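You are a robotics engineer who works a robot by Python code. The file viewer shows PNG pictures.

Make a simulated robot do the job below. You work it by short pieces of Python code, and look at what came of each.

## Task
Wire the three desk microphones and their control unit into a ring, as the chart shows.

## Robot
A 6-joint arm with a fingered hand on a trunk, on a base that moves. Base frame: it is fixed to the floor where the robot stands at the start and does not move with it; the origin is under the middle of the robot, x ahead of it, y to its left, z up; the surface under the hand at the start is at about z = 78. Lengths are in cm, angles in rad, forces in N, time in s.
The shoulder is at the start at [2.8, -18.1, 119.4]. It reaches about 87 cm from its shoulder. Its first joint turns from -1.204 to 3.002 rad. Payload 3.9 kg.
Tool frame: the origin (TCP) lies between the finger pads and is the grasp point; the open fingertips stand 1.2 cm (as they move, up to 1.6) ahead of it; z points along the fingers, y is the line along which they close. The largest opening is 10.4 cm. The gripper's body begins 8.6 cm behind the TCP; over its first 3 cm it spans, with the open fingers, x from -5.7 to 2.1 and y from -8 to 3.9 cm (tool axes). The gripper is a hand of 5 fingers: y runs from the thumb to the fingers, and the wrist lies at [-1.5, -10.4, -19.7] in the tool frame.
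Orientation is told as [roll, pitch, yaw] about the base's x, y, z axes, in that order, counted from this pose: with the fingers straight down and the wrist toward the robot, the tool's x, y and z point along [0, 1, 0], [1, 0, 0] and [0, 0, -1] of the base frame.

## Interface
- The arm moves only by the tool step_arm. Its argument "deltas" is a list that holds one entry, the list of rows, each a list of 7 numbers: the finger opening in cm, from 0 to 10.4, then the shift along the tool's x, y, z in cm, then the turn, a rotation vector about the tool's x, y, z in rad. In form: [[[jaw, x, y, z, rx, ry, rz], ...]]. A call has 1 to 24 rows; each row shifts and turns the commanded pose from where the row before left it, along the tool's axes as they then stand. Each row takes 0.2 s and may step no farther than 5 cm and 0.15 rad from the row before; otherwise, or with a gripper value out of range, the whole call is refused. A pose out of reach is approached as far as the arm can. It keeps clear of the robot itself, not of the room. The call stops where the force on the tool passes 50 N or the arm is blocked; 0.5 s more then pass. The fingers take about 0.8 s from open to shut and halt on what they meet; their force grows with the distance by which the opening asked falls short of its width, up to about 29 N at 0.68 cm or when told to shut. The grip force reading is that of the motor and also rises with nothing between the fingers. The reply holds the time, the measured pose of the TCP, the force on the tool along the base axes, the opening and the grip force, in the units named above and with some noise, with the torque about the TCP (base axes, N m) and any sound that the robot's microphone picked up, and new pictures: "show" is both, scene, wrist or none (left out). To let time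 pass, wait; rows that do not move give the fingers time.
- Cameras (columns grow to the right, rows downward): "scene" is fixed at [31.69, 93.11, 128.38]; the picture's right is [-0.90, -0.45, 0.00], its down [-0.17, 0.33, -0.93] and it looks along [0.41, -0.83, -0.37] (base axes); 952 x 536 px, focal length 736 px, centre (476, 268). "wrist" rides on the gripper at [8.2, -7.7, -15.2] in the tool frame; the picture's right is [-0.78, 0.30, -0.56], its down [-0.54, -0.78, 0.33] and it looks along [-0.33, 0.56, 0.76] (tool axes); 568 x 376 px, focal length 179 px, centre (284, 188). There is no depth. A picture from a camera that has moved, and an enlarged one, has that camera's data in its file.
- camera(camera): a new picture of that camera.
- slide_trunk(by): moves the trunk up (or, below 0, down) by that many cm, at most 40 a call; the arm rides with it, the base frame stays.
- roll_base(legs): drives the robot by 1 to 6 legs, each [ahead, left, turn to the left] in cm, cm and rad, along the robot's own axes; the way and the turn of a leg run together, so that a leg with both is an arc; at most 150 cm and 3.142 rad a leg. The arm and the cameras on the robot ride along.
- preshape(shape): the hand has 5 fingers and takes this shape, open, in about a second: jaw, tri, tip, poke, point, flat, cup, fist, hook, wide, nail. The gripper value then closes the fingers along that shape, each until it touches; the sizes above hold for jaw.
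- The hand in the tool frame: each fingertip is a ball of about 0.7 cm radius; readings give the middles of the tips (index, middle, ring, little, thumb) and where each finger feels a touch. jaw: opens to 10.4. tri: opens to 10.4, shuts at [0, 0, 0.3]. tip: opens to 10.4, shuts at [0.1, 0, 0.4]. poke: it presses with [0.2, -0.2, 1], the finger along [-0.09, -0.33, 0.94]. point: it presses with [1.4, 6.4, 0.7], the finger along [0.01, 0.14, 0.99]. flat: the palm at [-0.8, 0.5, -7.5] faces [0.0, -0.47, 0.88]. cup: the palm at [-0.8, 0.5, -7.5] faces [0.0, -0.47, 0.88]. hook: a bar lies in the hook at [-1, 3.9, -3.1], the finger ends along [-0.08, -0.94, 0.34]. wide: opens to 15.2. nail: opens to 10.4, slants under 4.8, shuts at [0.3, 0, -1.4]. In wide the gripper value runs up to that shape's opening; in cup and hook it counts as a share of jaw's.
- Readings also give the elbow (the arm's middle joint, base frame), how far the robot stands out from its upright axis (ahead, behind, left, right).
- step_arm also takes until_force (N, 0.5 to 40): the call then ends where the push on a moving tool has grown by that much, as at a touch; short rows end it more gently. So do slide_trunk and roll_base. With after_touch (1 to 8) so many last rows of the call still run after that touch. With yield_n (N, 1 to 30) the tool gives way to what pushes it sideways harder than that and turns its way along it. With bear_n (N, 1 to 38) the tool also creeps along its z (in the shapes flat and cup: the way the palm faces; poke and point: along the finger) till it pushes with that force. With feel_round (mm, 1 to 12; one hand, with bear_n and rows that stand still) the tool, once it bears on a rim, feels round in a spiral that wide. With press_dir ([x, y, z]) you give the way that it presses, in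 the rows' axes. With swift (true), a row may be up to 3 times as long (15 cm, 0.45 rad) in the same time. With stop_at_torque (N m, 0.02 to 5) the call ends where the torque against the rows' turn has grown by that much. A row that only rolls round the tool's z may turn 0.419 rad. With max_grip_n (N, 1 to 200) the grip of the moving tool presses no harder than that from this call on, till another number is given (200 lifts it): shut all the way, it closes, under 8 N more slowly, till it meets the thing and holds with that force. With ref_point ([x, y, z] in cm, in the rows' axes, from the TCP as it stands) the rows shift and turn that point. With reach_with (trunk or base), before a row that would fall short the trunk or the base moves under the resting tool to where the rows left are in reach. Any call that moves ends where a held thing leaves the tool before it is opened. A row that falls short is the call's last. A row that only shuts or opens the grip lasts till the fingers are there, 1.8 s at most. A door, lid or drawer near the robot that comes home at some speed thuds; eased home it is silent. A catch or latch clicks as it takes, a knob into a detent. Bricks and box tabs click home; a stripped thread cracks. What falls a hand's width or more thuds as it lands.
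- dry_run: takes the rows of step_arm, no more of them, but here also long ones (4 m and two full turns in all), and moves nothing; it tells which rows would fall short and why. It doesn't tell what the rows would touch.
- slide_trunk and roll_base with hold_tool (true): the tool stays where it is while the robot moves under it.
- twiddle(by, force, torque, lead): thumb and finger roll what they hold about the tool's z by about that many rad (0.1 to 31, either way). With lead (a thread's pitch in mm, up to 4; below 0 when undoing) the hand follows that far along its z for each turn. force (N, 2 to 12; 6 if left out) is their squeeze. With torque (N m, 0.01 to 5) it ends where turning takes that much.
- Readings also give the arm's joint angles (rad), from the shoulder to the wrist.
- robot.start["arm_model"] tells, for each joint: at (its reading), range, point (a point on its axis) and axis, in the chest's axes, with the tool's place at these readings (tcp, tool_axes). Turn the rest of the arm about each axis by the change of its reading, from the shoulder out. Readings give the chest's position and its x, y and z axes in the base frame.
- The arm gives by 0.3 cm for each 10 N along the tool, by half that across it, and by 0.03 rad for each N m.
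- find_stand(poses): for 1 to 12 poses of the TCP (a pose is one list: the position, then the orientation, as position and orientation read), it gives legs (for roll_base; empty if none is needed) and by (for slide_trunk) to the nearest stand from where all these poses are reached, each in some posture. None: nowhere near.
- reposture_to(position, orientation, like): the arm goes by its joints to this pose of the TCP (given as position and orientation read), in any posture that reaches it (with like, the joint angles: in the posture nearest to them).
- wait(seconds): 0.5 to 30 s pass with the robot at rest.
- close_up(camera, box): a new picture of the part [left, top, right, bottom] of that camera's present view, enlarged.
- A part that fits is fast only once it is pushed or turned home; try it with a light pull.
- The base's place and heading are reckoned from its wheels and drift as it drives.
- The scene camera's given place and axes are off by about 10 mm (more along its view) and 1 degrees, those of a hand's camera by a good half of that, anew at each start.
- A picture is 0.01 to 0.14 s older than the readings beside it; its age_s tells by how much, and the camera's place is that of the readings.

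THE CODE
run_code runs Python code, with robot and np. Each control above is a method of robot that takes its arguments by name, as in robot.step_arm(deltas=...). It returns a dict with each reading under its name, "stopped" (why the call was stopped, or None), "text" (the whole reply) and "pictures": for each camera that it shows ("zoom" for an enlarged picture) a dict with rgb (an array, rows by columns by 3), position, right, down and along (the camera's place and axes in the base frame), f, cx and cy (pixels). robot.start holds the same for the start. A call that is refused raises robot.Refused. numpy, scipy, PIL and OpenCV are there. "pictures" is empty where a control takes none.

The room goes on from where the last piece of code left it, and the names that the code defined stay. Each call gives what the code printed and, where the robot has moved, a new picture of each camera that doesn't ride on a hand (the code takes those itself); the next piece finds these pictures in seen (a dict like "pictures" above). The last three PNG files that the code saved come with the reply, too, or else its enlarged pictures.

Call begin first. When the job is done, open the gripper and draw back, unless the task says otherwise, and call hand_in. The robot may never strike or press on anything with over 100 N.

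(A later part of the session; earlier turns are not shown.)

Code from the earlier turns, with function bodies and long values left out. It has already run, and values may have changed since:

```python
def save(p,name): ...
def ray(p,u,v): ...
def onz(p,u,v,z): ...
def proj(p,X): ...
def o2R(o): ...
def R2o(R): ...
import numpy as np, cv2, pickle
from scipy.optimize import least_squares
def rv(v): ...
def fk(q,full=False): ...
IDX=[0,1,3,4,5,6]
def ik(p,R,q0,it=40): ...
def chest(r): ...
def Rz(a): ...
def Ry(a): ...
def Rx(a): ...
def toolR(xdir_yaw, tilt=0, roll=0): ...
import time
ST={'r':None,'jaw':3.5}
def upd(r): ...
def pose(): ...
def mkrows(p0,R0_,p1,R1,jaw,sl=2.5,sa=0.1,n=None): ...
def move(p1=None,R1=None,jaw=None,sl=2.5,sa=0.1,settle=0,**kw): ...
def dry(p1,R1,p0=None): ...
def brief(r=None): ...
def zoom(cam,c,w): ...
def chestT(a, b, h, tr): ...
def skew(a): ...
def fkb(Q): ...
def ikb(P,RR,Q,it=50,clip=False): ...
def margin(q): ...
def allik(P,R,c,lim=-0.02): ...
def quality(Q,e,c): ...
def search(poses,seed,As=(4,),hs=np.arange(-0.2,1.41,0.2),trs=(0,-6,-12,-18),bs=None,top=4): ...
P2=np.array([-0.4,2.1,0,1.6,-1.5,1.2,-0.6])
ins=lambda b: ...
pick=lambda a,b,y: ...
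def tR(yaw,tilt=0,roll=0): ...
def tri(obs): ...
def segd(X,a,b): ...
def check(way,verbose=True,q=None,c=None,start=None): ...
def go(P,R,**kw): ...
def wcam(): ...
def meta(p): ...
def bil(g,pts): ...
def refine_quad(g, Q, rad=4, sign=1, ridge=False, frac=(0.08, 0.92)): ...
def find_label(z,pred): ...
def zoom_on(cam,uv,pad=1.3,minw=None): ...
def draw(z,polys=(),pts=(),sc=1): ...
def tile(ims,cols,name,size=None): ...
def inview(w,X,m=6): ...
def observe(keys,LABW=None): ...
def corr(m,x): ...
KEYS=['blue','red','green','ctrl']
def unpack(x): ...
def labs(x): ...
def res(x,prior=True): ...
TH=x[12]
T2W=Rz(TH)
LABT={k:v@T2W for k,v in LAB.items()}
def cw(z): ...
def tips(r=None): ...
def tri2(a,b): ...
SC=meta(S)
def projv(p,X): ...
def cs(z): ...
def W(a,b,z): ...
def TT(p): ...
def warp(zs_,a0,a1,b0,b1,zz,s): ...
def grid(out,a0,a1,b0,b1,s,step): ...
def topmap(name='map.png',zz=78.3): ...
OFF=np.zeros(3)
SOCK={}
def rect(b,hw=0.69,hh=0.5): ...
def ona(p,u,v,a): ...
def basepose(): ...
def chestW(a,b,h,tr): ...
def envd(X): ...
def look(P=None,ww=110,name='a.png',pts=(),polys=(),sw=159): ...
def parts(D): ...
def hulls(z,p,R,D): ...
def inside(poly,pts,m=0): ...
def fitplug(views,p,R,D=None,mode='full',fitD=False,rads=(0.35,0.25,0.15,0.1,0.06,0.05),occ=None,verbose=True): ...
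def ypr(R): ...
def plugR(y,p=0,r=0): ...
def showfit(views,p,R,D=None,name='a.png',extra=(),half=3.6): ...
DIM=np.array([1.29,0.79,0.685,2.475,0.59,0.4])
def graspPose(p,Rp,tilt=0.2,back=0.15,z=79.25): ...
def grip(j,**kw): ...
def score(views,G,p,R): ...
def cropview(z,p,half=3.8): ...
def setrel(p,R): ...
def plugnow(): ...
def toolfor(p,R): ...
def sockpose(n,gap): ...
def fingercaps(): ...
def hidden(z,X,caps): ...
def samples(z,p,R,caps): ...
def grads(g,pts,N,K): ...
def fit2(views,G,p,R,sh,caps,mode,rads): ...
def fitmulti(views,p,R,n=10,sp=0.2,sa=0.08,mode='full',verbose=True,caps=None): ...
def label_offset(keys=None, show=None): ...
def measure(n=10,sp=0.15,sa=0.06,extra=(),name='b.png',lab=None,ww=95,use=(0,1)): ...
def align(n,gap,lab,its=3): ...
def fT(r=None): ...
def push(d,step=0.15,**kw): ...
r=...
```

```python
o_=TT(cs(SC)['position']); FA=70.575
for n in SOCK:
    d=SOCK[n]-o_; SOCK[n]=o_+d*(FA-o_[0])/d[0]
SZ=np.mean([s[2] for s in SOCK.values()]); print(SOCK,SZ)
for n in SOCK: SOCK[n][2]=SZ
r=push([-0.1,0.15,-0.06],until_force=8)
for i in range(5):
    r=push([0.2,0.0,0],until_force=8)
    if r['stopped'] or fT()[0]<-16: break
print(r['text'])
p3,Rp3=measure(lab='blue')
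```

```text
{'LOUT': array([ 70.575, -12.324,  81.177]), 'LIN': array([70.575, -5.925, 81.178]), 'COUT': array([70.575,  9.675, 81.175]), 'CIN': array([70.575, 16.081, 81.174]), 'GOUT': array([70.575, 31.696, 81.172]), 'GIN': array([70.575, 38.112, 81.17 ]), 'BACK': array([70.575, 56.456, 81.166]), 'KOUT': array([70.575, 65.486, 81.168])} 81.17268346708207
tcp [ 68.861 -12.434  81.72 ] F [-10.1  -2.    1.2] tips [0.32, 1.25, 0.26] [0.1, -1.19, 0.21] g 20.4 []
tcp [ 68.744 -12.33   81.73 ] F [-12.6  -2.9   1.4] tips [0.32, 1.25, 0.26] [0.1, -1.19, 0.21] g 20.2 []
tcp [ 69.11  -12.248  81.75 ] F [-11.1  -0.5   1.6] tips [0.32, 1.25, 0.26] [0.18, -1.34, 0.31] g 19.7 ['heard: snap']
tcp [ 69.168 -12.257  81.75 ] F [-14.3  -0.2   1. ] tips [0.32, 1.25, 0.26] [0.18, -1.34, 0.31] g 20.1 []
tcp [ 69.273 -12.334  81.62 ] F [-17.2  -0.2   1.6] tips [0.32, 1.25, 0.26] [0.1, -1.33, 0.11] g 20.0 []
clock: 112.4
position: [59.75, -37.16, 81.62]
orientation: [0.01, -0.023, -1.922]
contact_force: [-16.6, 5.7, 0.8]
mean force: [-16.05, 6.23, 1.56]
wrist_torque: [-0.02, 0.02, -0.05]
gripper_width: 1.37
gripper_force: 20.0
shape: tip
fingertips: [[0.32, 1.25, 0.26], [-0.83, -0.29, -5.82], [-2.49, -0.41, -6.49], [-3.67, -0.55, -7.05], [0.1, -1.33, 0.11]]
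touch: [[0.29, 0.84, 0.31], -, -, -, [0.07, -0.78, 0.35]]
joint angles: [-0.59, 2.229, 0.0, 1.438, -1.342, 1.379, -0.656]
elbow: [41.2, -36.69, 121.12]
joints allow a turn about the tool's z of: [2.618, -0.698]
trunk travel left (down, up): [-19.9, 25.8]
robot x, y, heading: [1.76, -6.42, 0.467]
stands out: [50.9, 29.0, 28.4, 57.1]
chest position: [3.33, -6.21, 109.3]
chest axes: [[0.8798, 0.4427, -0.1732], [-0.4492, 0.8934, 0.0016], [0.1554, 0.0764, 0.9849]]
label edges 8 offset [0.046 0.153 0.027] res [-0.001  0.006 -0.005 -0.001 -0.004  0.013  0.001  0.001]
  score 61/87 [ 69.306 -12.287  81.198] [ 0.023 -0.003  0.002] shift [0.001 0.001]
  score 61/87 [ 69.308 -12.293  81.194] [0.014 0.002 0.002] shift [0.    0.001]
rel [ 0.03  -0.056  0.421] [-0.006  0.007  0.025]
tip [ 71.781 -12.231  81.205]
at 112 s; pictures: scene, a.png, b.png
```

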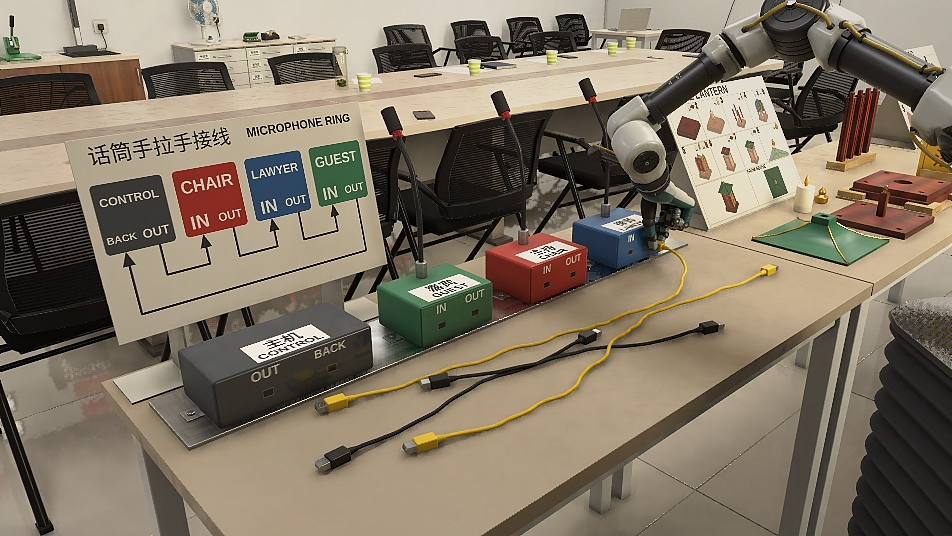

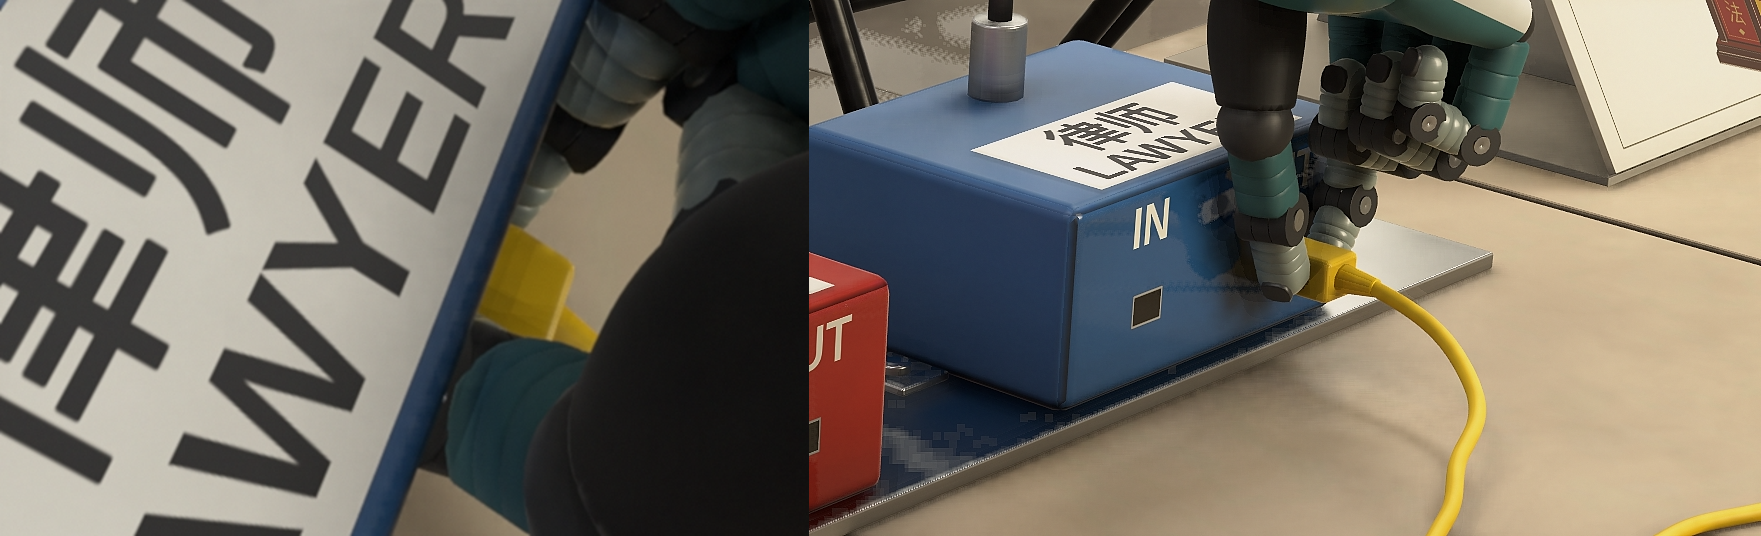

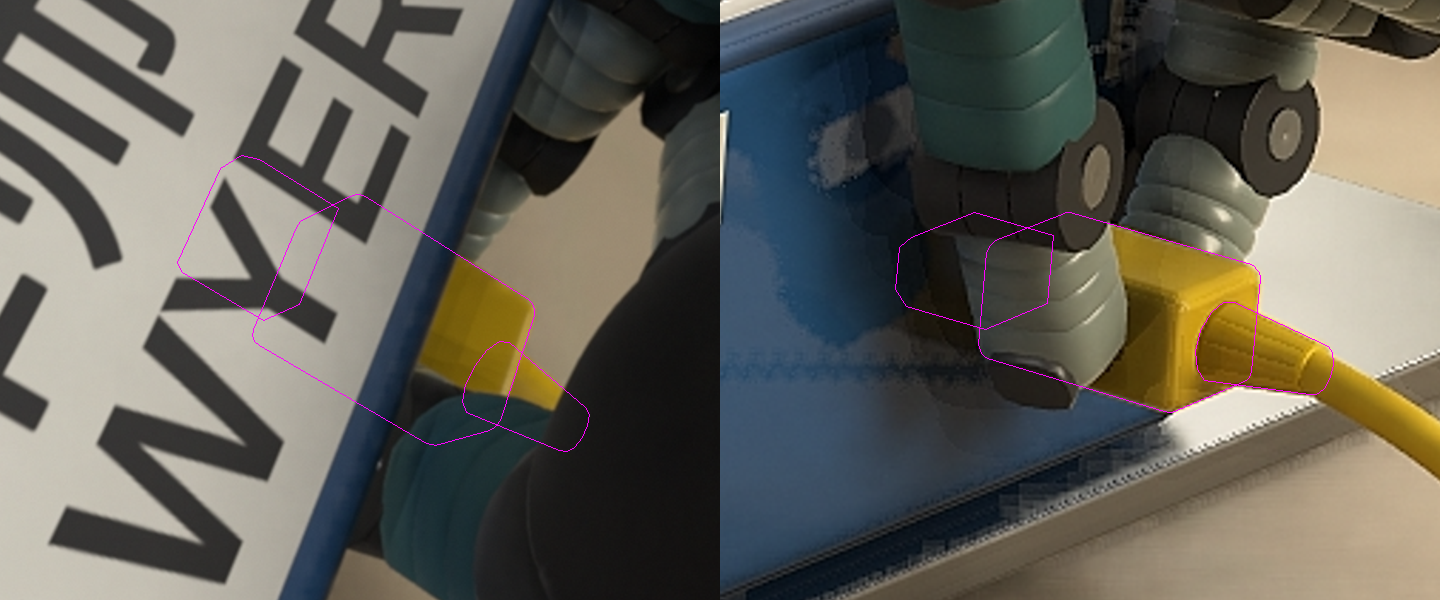

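```python
def pulltest():
    f=fT(); r=push([f[0]*0.045,0,0],step=0.2)
    for i in range(8):
        if fT()[0]>2.0: break
        r=push([-0.12,0,0])
    p,R=plugnow(); zs=cs(zoom('scene',proj(cs(SC),p),159)); return zs
def release(up=6):
    f=fT(); push([np.clip(f[0]*0.05+0.1,-0.5,0.5),0,0])
    grip(3.0); P,R=pose(); move(P+T2W@np.array([-0.4,0,0]),R); move(P+T2W@np.array([-1.5,0,up]),R,sl=1.5)
zs=pulltest(); showfit([zs],*sockpose('LOUT',-1.185),name='c.png')
release(); 
go(W(60,-11,89),tR(0,0.2),settle=2)
def verify(n,lab=None,name='b.png'):
    p,R=sockpose(n,-1.185); zw,zs=look(p,ww=95)
    if lab:
        lo=label_offset([lab])
        if lo is not None: zw['position']=zw['position']+T2W@lo
    pp,RR=fitmulti([zw,zs],p,R,6,0.1,0.04); print('gap',FA-TT(pp+RR[:,0]*DIM[0])[0]); showfit([shifted(zw,ST['sh']),zs],pp,RR,name=name)
verify('LOUT','blue'); topmap()
```

```text
tcp [ 69.127 -12.263  81.73 ] F [-5.9 -1.   1.9] tips [0.32, 1.25, 0.26] [0.32, -1.33, 0.28] g 19.7 []
tcp [ 69.078 -12.25   81.73 ] F [-4.1 -1.6  1. ] tips [0.32, 1.25, 0.26] [0.39, -1.31, 0.28] g 20.2 []
tcp [ 68.921 -12.421  81.68 ] F [-0.9 -2.4  0.3] tips [0.32, 1.25, 0.26] [0.39, -1.31, 0.28] g 19.5 []
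tcp [ 68.883 -12.382  81.68 ] F [ 0.4 -2.7 -0.2] tips [0.32, 1.25, 0.26] [0.39, -1.31, 0.28] g 20.0 []
tcp [ 68.869 -12.398  81.69 ] F [ 2.5 -1.2 -0.4] tips [0.32, 1.25, 0.26] [0.39, -1.31, 0.28] g 20.0 []
tcp [ 68.963 -12.393  81.67 ] F [ 2.1 -0.9 -0.7] tips [0.21, 1.15, 0.28] [0.39, -1.31, 0.28] g 20.1 []
label edges 8 offset [0.001 0.146 0.06 ] res [-0.001  0.002  0.01  -0.001 -0.002  0.006  0.014  0.   ]
  score 160/228 [ 69.264 -12.221  81.186] [-0.052  0.003 -0.003] shift [-0.     0.008]
  score 160/228 [ 69.264 -12.221  81.186] [-0.052  0.003 -0.003] shift [-0.001  0.008]
gap 0.022540967002470325
at 122 s; pictures: scene, a.png, b.png, map.png
```

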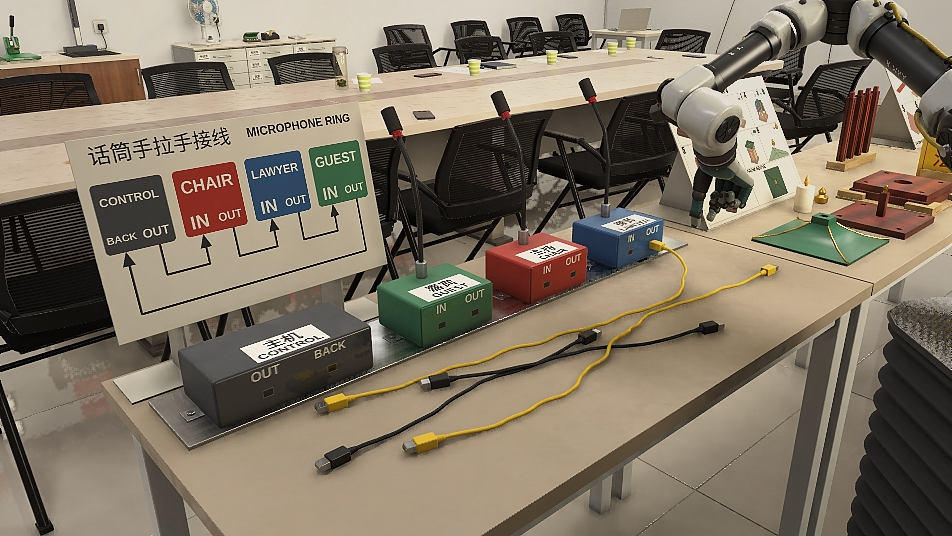

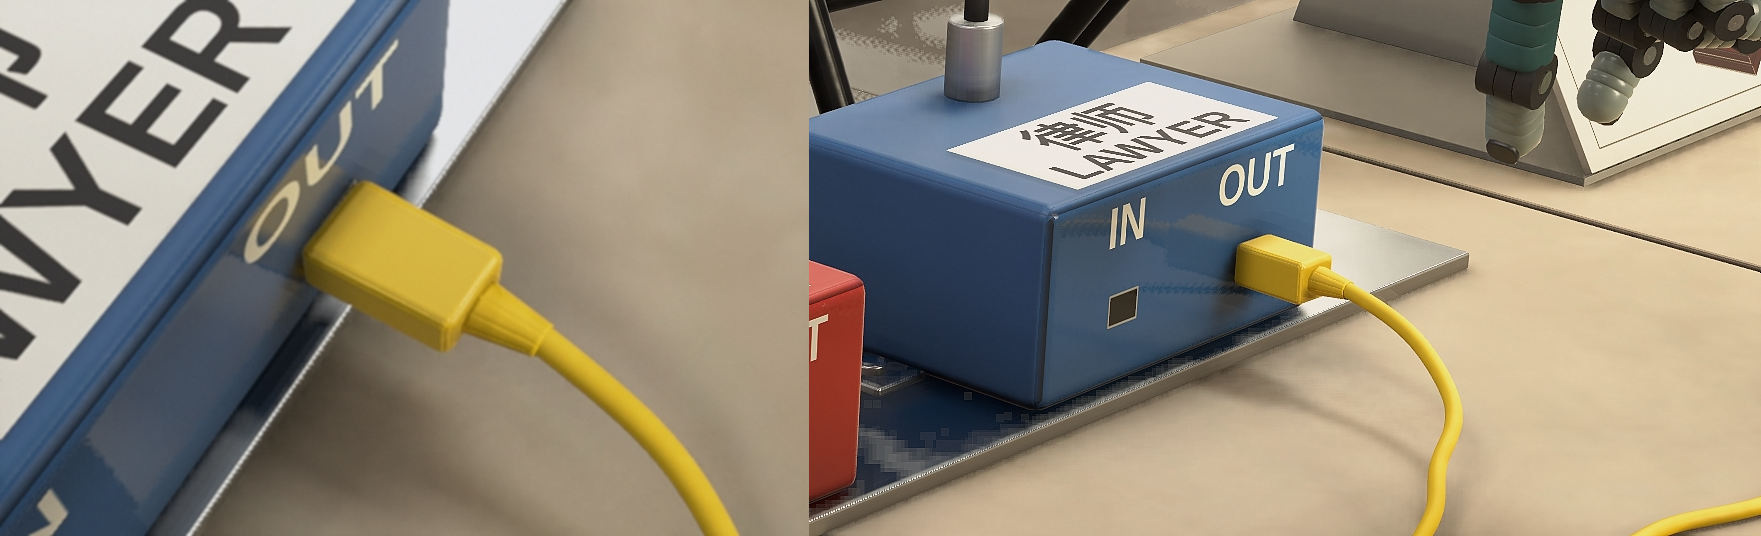

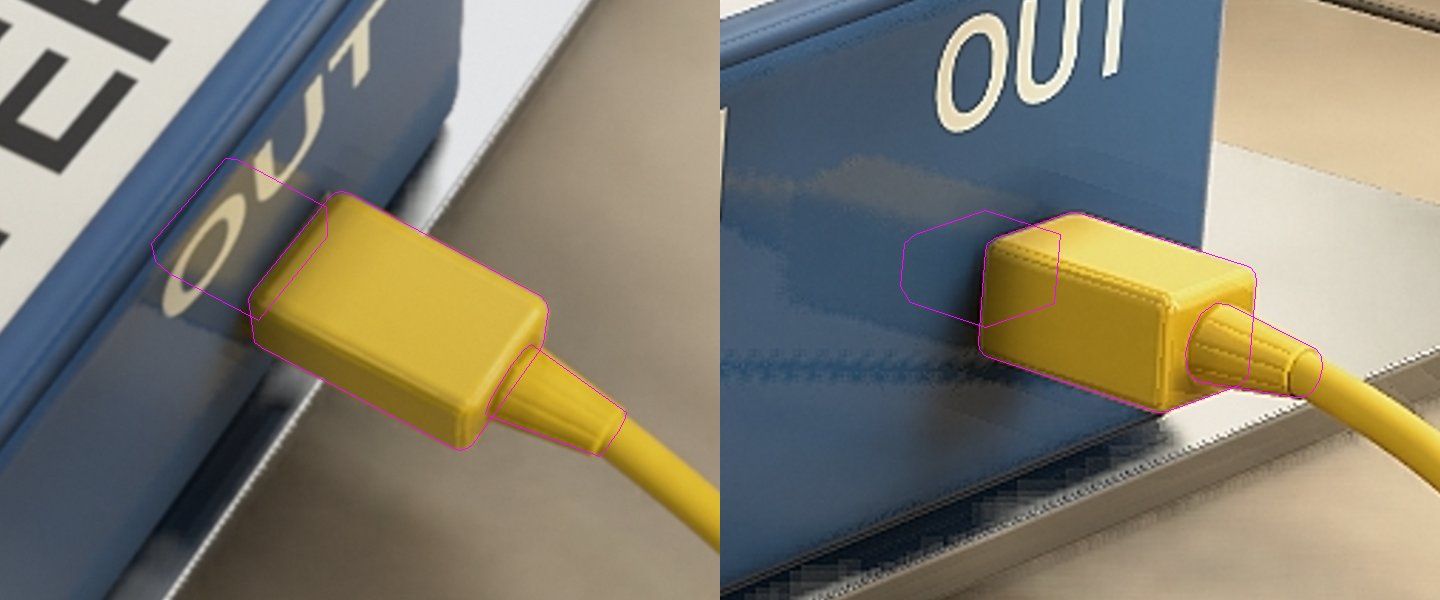

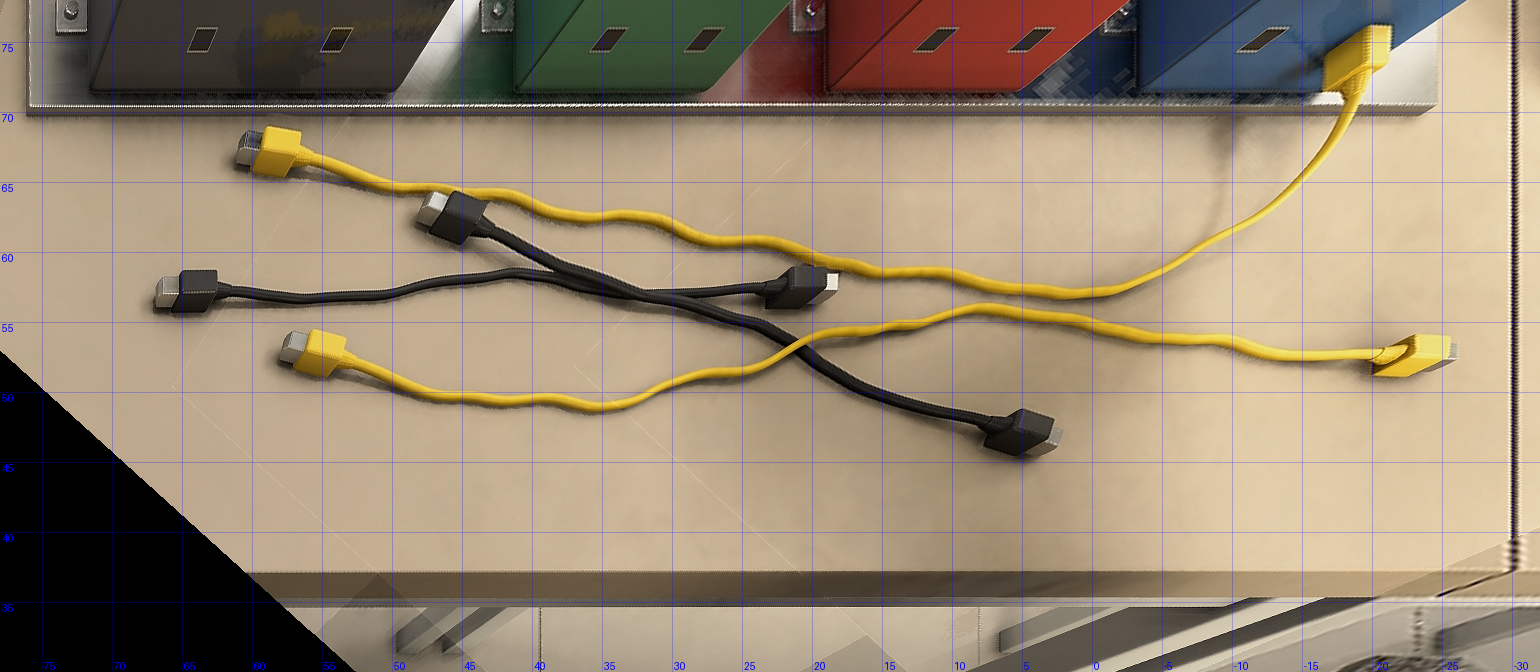

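```python
def search(poses,seed=P2,As=(0,3,6),hs=np.arange(0.2,1.61,0.1),trs=(-3,-6,-10,-14),bs=None,top=4):
    bm=np.mean([P[1] for P,R in poses])
    bs=np.arange(round(bm)-36,bm+45,3) if bs is None else bs
    C=[(a,b,h,t) for a in As for b in bs for h in hs for t in trs]
    cs_=[chestT(*x) for x in C]; cp=np.array([c[0] for c in cs_]); cR=np.array([c[1] for c in cs_]); cp=cp+cR@np.array([-0.4,-0.5,0])
    Q=np.tile(seed,(len(C),1)).astype(float); worst=np.full(len(C),9.); Qs=[]
    for P,R in poses:
        p=np.einsum('nji,nj->ni',cR,np.array(P,float)-cp); Rr=cR.transpose(0,2,1)@R
        Q,e=ikb(p,Rr,Q,16); worst=np.minimum(worst,quality(Q,e,None)); Qs.append(Q)
    for i in np.argsort(-worst)[:top]:
        print(np.round(C[i],2),round(worst[i],2),' | '.join(str(q[i][IDX].round(1)) for q in (Qs[0],Qs[-1])))
ins=lambda b:[([69.5,b,81.7],toolR(0,0.1)),([63,b,82],toolR(0,0.1))]
pick=lambda a,b,y,t=0.2:[([(a+63)/2,b,84],toolR(y/2,t)),([a,b,84],toolR(y,t)),([a,b,79],toolR(y,t))]
t0=time.time()
print('B1b+GOUT'); search(ins(31.7)+pick(57,20.7,-1.57))
print('B1b'); search(pick(57,20.7,-1.57)+[([59.5,27,79],toolR(-0.3,0.2))])
print('GOUT+B2a'); search(ins(31.7)+pick(62.3,45.5,1.1))
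print('COUT'); search(ins(9.7))
print(time.time()-t0)
```

```text
B1b+GOUT
[ 3.  55.   0.6 -6. ] 0.27 [-0.8  2.3  1.3 -1.4  1.1 -0.8] | [-0.8  1.9  1.1 -0.9  1.5  0.1]
[ 0.  49.   0.7 -6. ] 0.26 [-0.9  2.3  1.2 -1.3  1.1 -0.8] | [-0.9  1.9  1.1 -0.9  1.5  0.2]
[  6.   67.    0.4 -10. ] 0.26 [-0.6  2.3  1.4 -1.5  1.1 -0.9] | [-0.8  2.   1.  -1.   1.6 -0.1]
[  6.   64.    0.4 -10. ] 0.23 [-0.7  2.3  1.4 -1.4  1.1 -0.9] | [-0.8  2.   1.1 -1.   1.6 -0. ]
B1b
[ 6.  49.   0.6 -6. ] 0.32 [-0.5  1.9  1.6 -1.5  1.6 -0. ] | [-0.7  2.2  1.8 -1.5  1.2 -0.1]
[  6.   58.    0.4 -10. ] 0.31 [-0.5  2.1  1.5 -1.4  1.5 -0.3] | [-0.6  2.3  1.7 -1.6  1.2 -0.3]
[  6.   61.    0.4 -10. ] 0.3 [-0.4  2.   1.4 -1.5  1.6 -0.3] | [-0.5  2.1  1.7 -1.7  1.3 -0.3]
[ 0.  40.   0.8 -6. ] 0.3 [-0.5  1.9  1.4 -1.4  1.6 -0. ] | [-0.8  2.2  1.6 -1.4  1.2 -0.1]
GOUT+B2a
[ 0.  10.   1.5 -6. ] 0.32 [-0.8  1.9  0.9 -1.2  1.5 -0.6] | [-0.8  2.1  1.4 -1.7  1.  -0.7]
[ 3.   4.   1.6 -6. ] 0.3 [-0.8  1.9  0.9 -1.2  1.5 -0.5] | [-0.8  2.2  1.4 -1.6  1.  -0.7]
[  0.    7.    1.5 -10. ] 0.29 [-0.6  1.9  0.9 -1.3  1.6 -0.6] | [-0.6  2.1  1.4 -1.7  1.  -0.8]
[ 6.   4.   1.6 -6. ] 0.28 [-0.7  1.9  1.1 -1.3  1.6 -0.4] | [-0.8  2.2  1.5 -1.7  1.  -0.6]
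COUT
[ 6.   7.   1.1 -6. ] 0.5 [-0.6  2.   1.5 -1.5  1.4 -0.4] | [-0.5  1.9  1.7 -1.6  1.5 -0.1]
[ 6.   1.   1.2 -6. ] 0.5 [-0.7  2.   1.4 -1.4  1.4 -0.3] | [-0.6  2.   1.7 -1.5  1.5 -0.1]
[ 3. 13.  1. -6.] 0.48 [-0.7  2.1  1.4 -1.4  1.3 -0.5] | [-0.5  1.9  1.7 -1.6  1.5 -0.3]
[  3.   -8.    1.3 -10. ] 0.46 [-0.6  2.1  1.2 -1.2  1.5 -0.5] | [-0.5  2.1  1.5 -1.3  1.5 -0.2]
8.672389030456543
at 122 s; pictures: none, as the robot has not moved
```

```python
lib11=r'''
def drive(a,b,h,**kw):
    x,y,hd=ST['r']['robot x, y, heading']; d=Rz(-hd)@(W(a,b,0)-np.array([x,y,0])); dh=h+TH-hd
    legs=[]
    if np.linalg.norm(d[:2])>0.5: legs.append([float(d[0]),float(d[1]),0.])
    if abs(dh)>0.01: legs.append([0.,0.,float(dh)])
    if kw.pop('turn_first',False) and len(legs)==2:
        d=Rz(-dh)@d; legs=[legs[1],[float(d[0]),float(d[1]),0.]]
    r=upd(robot.roll_base(legs=legs,**kw)); print('base',np.round(basepose(),2),'tcp',TT(r['position'])); return r
def trunk(tr,**kw):
    by=tr-basepose()[3]
    if abs(by)>0.5: upd(robot.slide_trunk(by=float(by),**kw))
def register(keys=KEYS,name='r.png',yaw=True):
    global OFF,TH,T2W
    w=cw(wcam()); obs=[]; ims=[]
    for k in keys:
        X=np.array([W(*x) for x in LABT[k]]); uv=inview(w,X,12)
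        if uv is None or np.linalg.norm(X.mean(0)-w['position'])>50: continue
        z=cw(zoom_on('wrist',uv,1.5)); Q,e=find_label(z,projv(z,X)); ims.append(draw(z,[Q]))
        if Q is None or e>0.3 or Q.min()<0 or Q[:,0].max()>568 or Q[:,1].max()>376: print(k,'bad'); continue
        obs.append((z,LABT[k],Q,k))
    if ims: tile(ims,len(ims),name,(378,250))
    if not obs: print('no label'); return False
    cen=np.mean([o[1].mean(0) for o in obs],0); c0=W(*cen)
    def f(x):
        return np.concatenate([((projv(z,(L-cen)@Rz(TH+x[3]).T+c0+x[:3])-Q)/z['f']*np.linalg.norm(c0-z['position'])).ravel() for z,L,Q,k in obs]+[[x[2]*0.5,x[3]*(1.0 if yaw else 1000)]])
    s=least_squares(f,np.zeros(4)); x=s.x; print('register',[o[3] for o in obs],'shift',x[:3]@T2W,'yaw %.4f'%x[3],'rms %.3f'%np.sqrt(np.mean(s.fun**2)))
    if np.sqrt(np.mean(s.fun**2))>0.1: print('rejected'); return False
    TH=TH+x[3]; T2W=Rz(TH); OFF=c0+[x[0],x[1],0]-T2W@cen; return True
'''
open('lib11.py','w').write(lib11); exec(lib11)
go(W(56,-8,92),tR(0.2,0.2))
trunk(-6)
drive(2,49,0.7); brief()
save(wcam(),'a.png')
```

```text
base [ 3.79 49.22  0.7  -5.9 ] tcp [54.47 39.45 95.93]
{'position': [65.22, 16.42, 95.93], 'orientation': [0.193, 0.002, -1.904], 'contact_force': [0.4, -0.2, 0.2], 'wrist_torque': [0.02, 0.02, 0.01], 'gripper_width': 3.09, 'gripper_force': 0.1, 'joint angles': [-0.216, 2.382, 0.0, 2.068, -1.412, 1.447, -0.246]}
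at 128 s; pictures: scene, a.png
```

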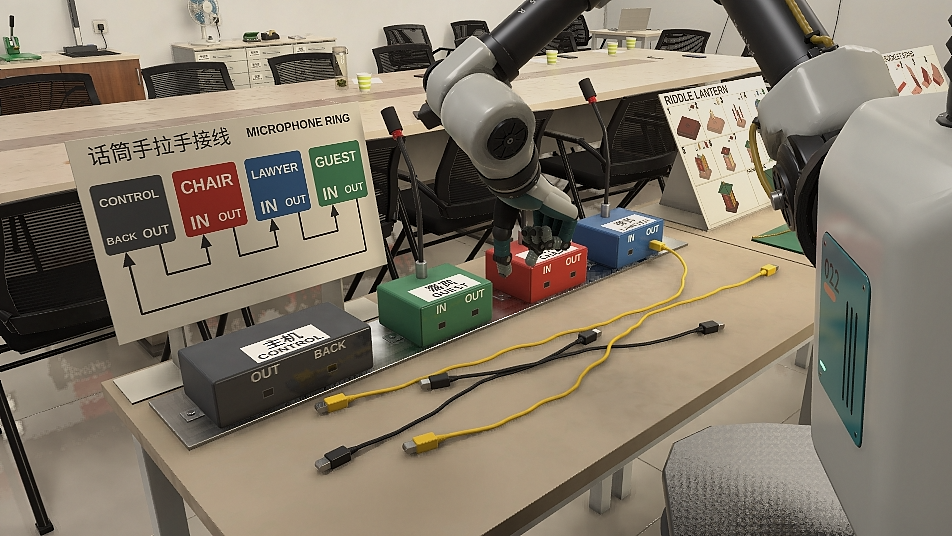

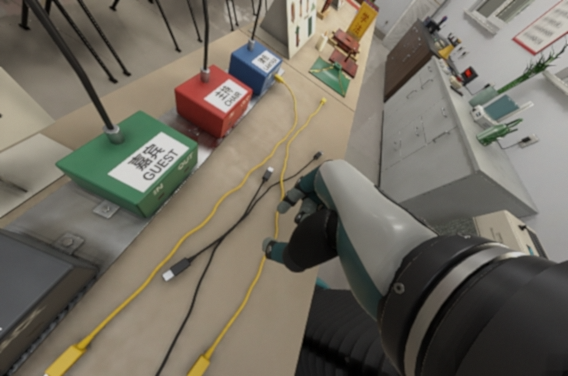

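```python
go(W(60,33,90),tR(0,0.2),settle=2)
register(); print(np.round(basepose(),2)); label_offset(['green'])
R=tR(-0.3,0.2)
check([(W(59.3,27.5,84),R),(W(59.3,27.5,79.3),R),(W(65,27,79.3),R)])
go(W(59.2,27.5,83),R,jaw=0.4); move(W(59.2,27.5,80.6),R,settle=1)
zw,zs=look()
```

```text
register ['red', 'green'] shift [ 0.292  0.368 -0.116] yaw -0.0009 rms 0.026
[ 3.47 48.79  0.7  -5.9 ]
label edges 8 offset [0.015 0.006 0.077] res [-0.001  0.005  0.008  0.002 -0.002  0.007  0.01   0.003]
quality 0.23 margin 0.35 {'table': 4.0, 'units': 3.6, 'mic': 4.4} [-0.77  2.12  1.46 -1.49  1.23 -0.31]
at 132 s; pictures: scene, r.png, a.png
```

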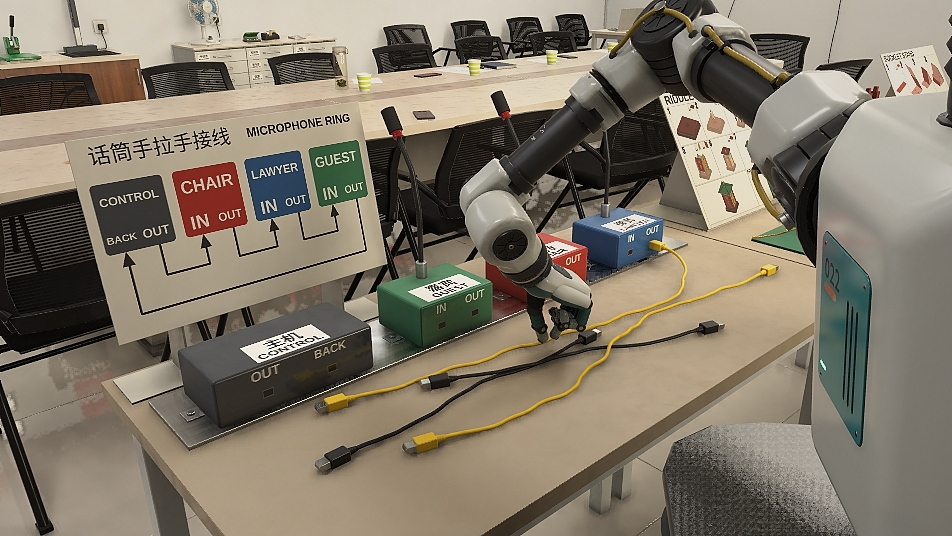

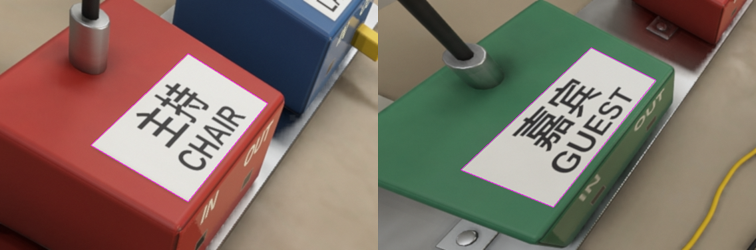

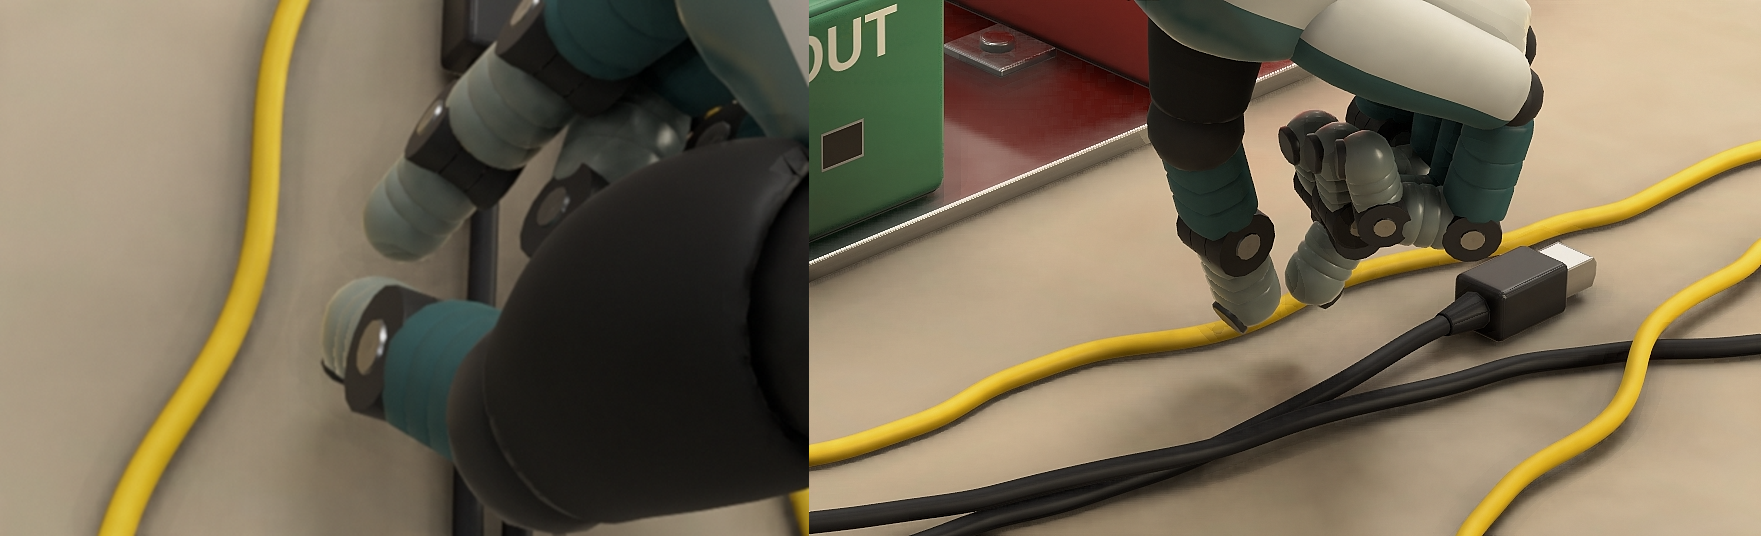

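```python
def touchdown(lift=0.1):
    P,R=pose(); P=P.copy(); P[2]=78.85
    r=move(P,R,sl=0.15,until_force=2.5); z=r['position'][2]; print('touch z',z,fT())
    P[2]=z+lift; move(P,R); return P[2]
z0=touchdown()
r=move(W(65.5,26,z0),R,sl=0.6,until_force=6); brief()
move(W(65,26,z0+0.1),R); move(W(62,26,85),R,sl=1.5)
go(W(57.5,24,85),tR(-1.0,0.2),jaw=2.8,settle=2)
topmap()
ST['col']='k'
p=W(57,20.9,78.67); zw,zs=look(p,ww=95); p,Rp=fitmulti([zw,zs],p,plugR(-1.57),10,0.3,0.1,mode='flat'); showfit([shifted(zw,ST['sh']),zs],p,Rp,name='b.png')
```

```text
STOPPED: stopped in row 11: the force on the tool changed by as much as was asked; the commanded pose now lies on the row's line, as far along as the tool got
touch z 79.38 [ 0.39  -0.167  0.3  ]
{'position': [70.93, 0.28, 79.67], 'orientation': [0.195, -0.003, -2.253], 'contact_force': [-0.2, 0.2, -0.4], 'wrist_torque': [0.0, -0.02, -0.02], 'gripper_width': 0.4, 'gripper_force': 0.0, 'joint angles': [-0.73, 2.093, 0.0, 1.459, -1.518, 1.26, -0.326]}
  score 212/343 [56.953 21.719 78.67 ] [-1.581  0.     0.   ] shift [0.014 0.071]
  score 212/343 [56.953 21.719 78.67 ] [-1.581  0.     0.   ] shift [0.014 0.071]
at 142 s; pictures: scene, map.png, a.png, b.png
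```

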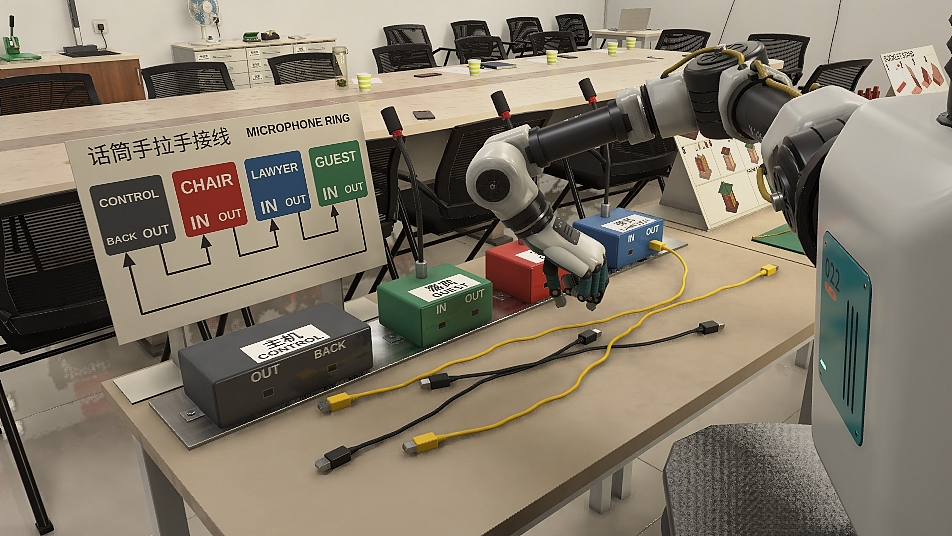

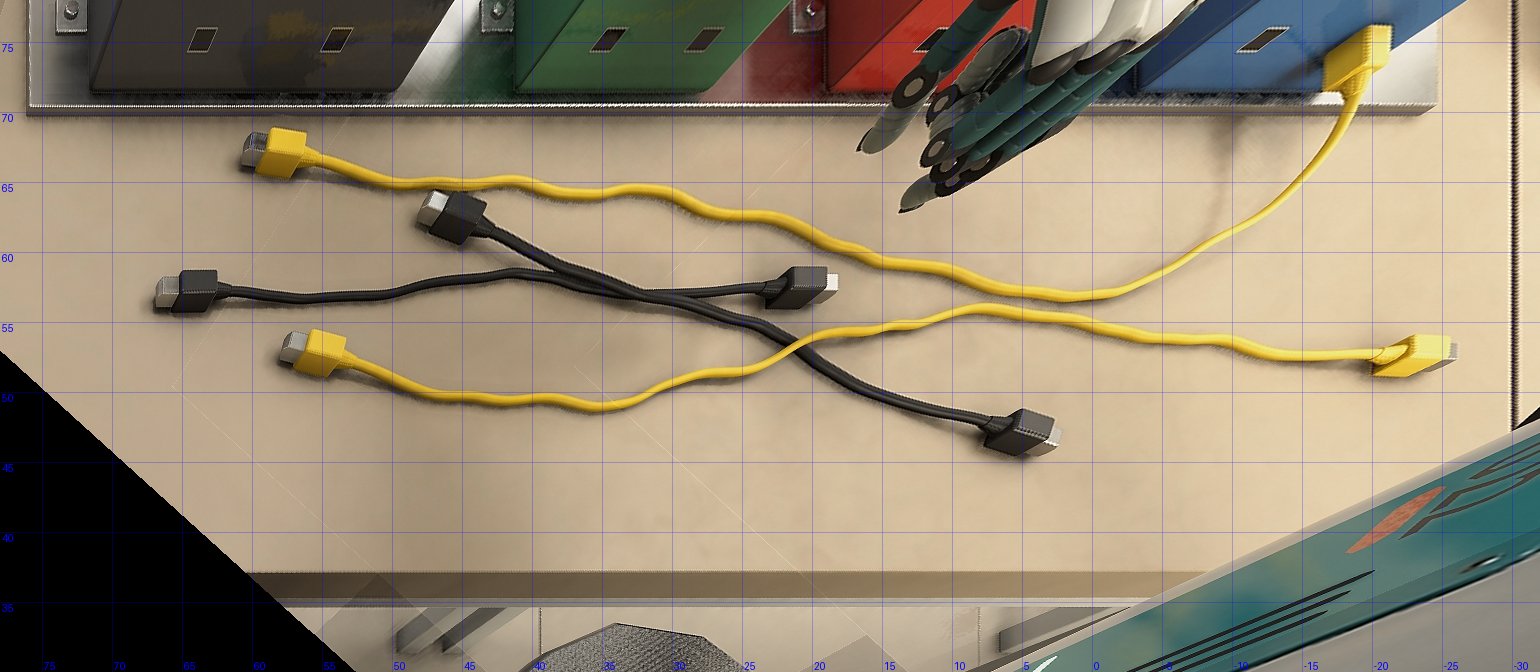

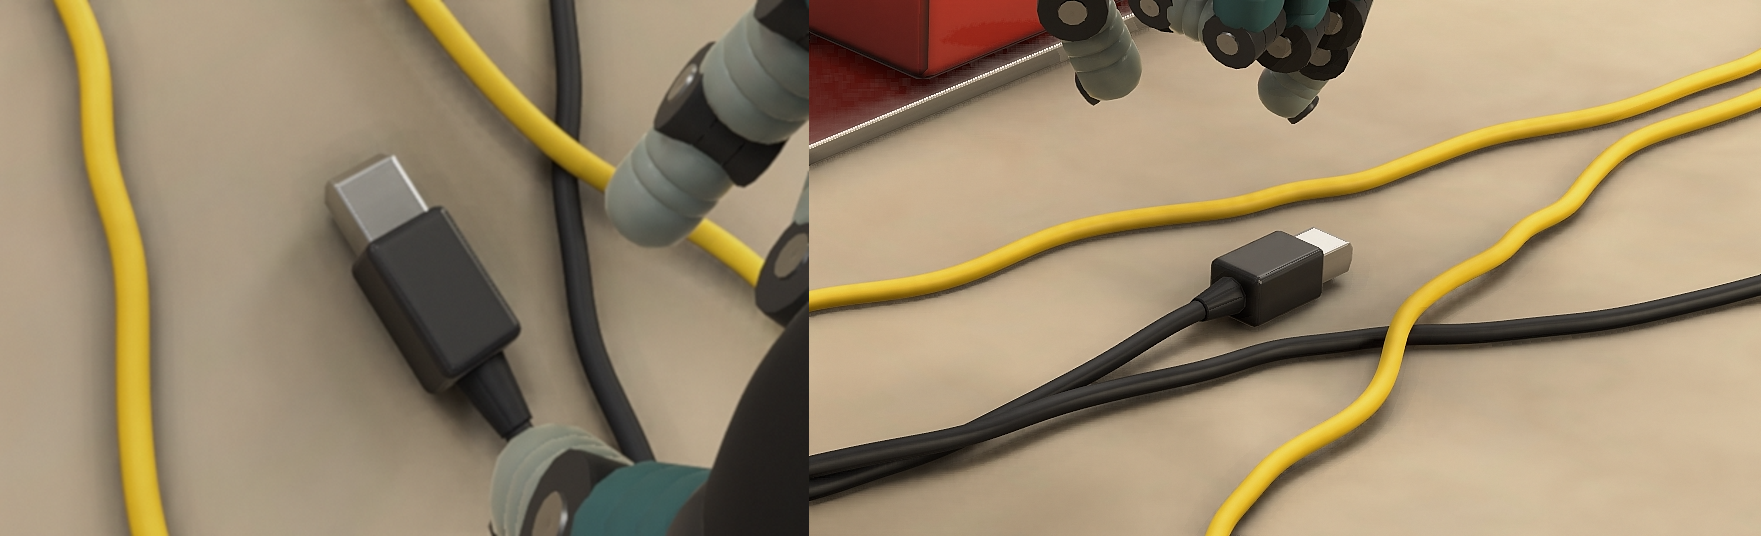

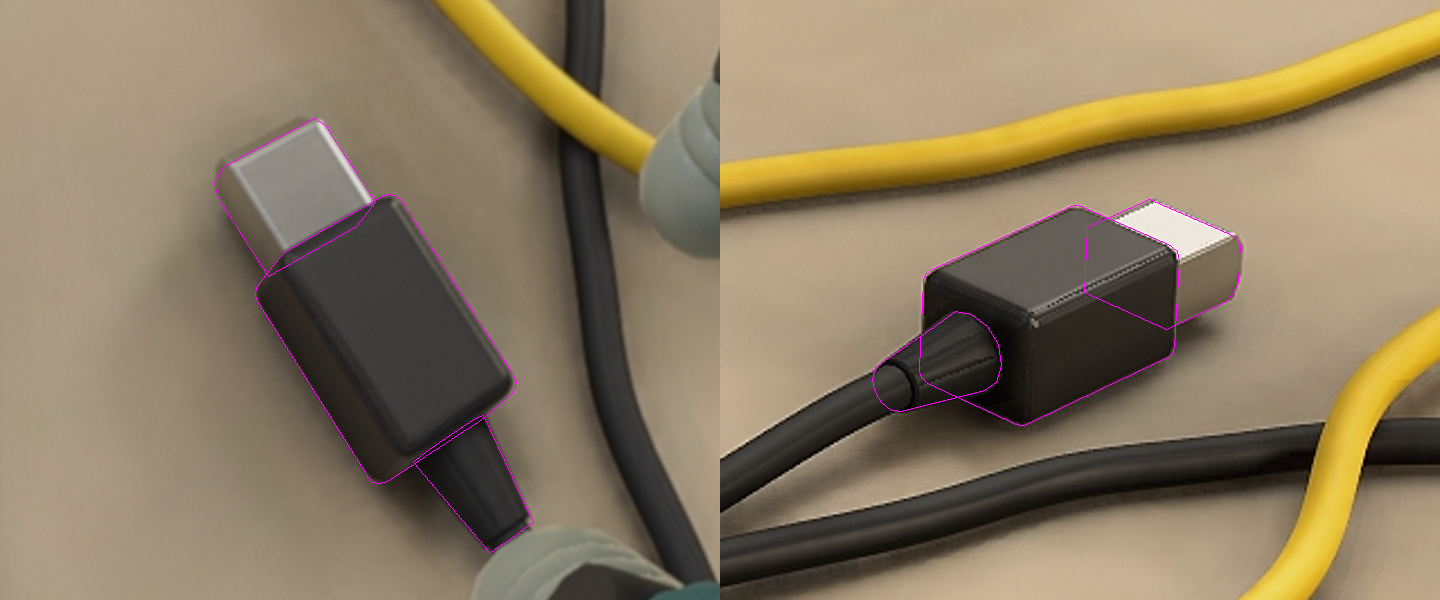

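```python
def approach(p,Rp,tilt=0.25,jaw=2.6,side=0.0,z=79.27,back=0.15):
    Pg,Rg=graspPose(p,Rp,tilt,back,z); Pg=Pg+Rg[:,1]*side
    ok=check([(Pg+[0,0,4],Rg),(Pg,Rg)])
    go(Pg+[0,0,4],Rg,jaw=jaw)
    move(Pg+[0,0,1.6],Rg,sl=1.2,settle=1)
    r=move(Pg,Rg,sl=0.3,until_force=4); print('miss',(pose()[0]-Pg)@Rg,'F',fT().round(1)); return Pg,Rg
def close(p,Rp):
    grip(2.0); r=grip(0,max_grip_n=20); print(r['gripper_width'],r['gripper_force'],r['fingertips'][0],r['fingertips'][4],r.get('touch'))
    setrel(p,Rp); return measure(sp=0.2,sa=0.08)
Pg,Rg=approach(p,Rp,side=-0.15)
zw,zs=look(p,ww=95,name='c.png')
p2,Rp2=close(p,Rp)
```

```text
quality 0.21 margin 0.21 {'table': 3.7, 'units': 6.6, 'mic': 7.1} [-0.73  1.84  1.22 -1.02  1.55  0.36]
miss [-0.095  0.113 -0.014] F [-0.9  0.6  0.8]
1.62 20.0 [0.11, 1.28, 0.39] [0.02, -1.19, 0.24] [[-0.01, 0.84, 0.22], None, None, None, [0.0, -0.73, 0.15]]
rel [ 0.213 -0.008  0.642] [ 0.002  0.248 -0.   ]
  score 68/203 [56.769 21.73  78.631] [-1.551  0.099  0.013] shift [-0.029 -0.07 ]
  score 67/203 [56.773 21.728 78.634] [-1.551  0.099  0.017] shift [-0.027 -0.067]
rel [0.195 0.177 0.678] [0.034 0.347 0.021]
tip [56.817 19.268 78.385]
at 150 s; pictures: scene, c.png, a.png, b.png
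```

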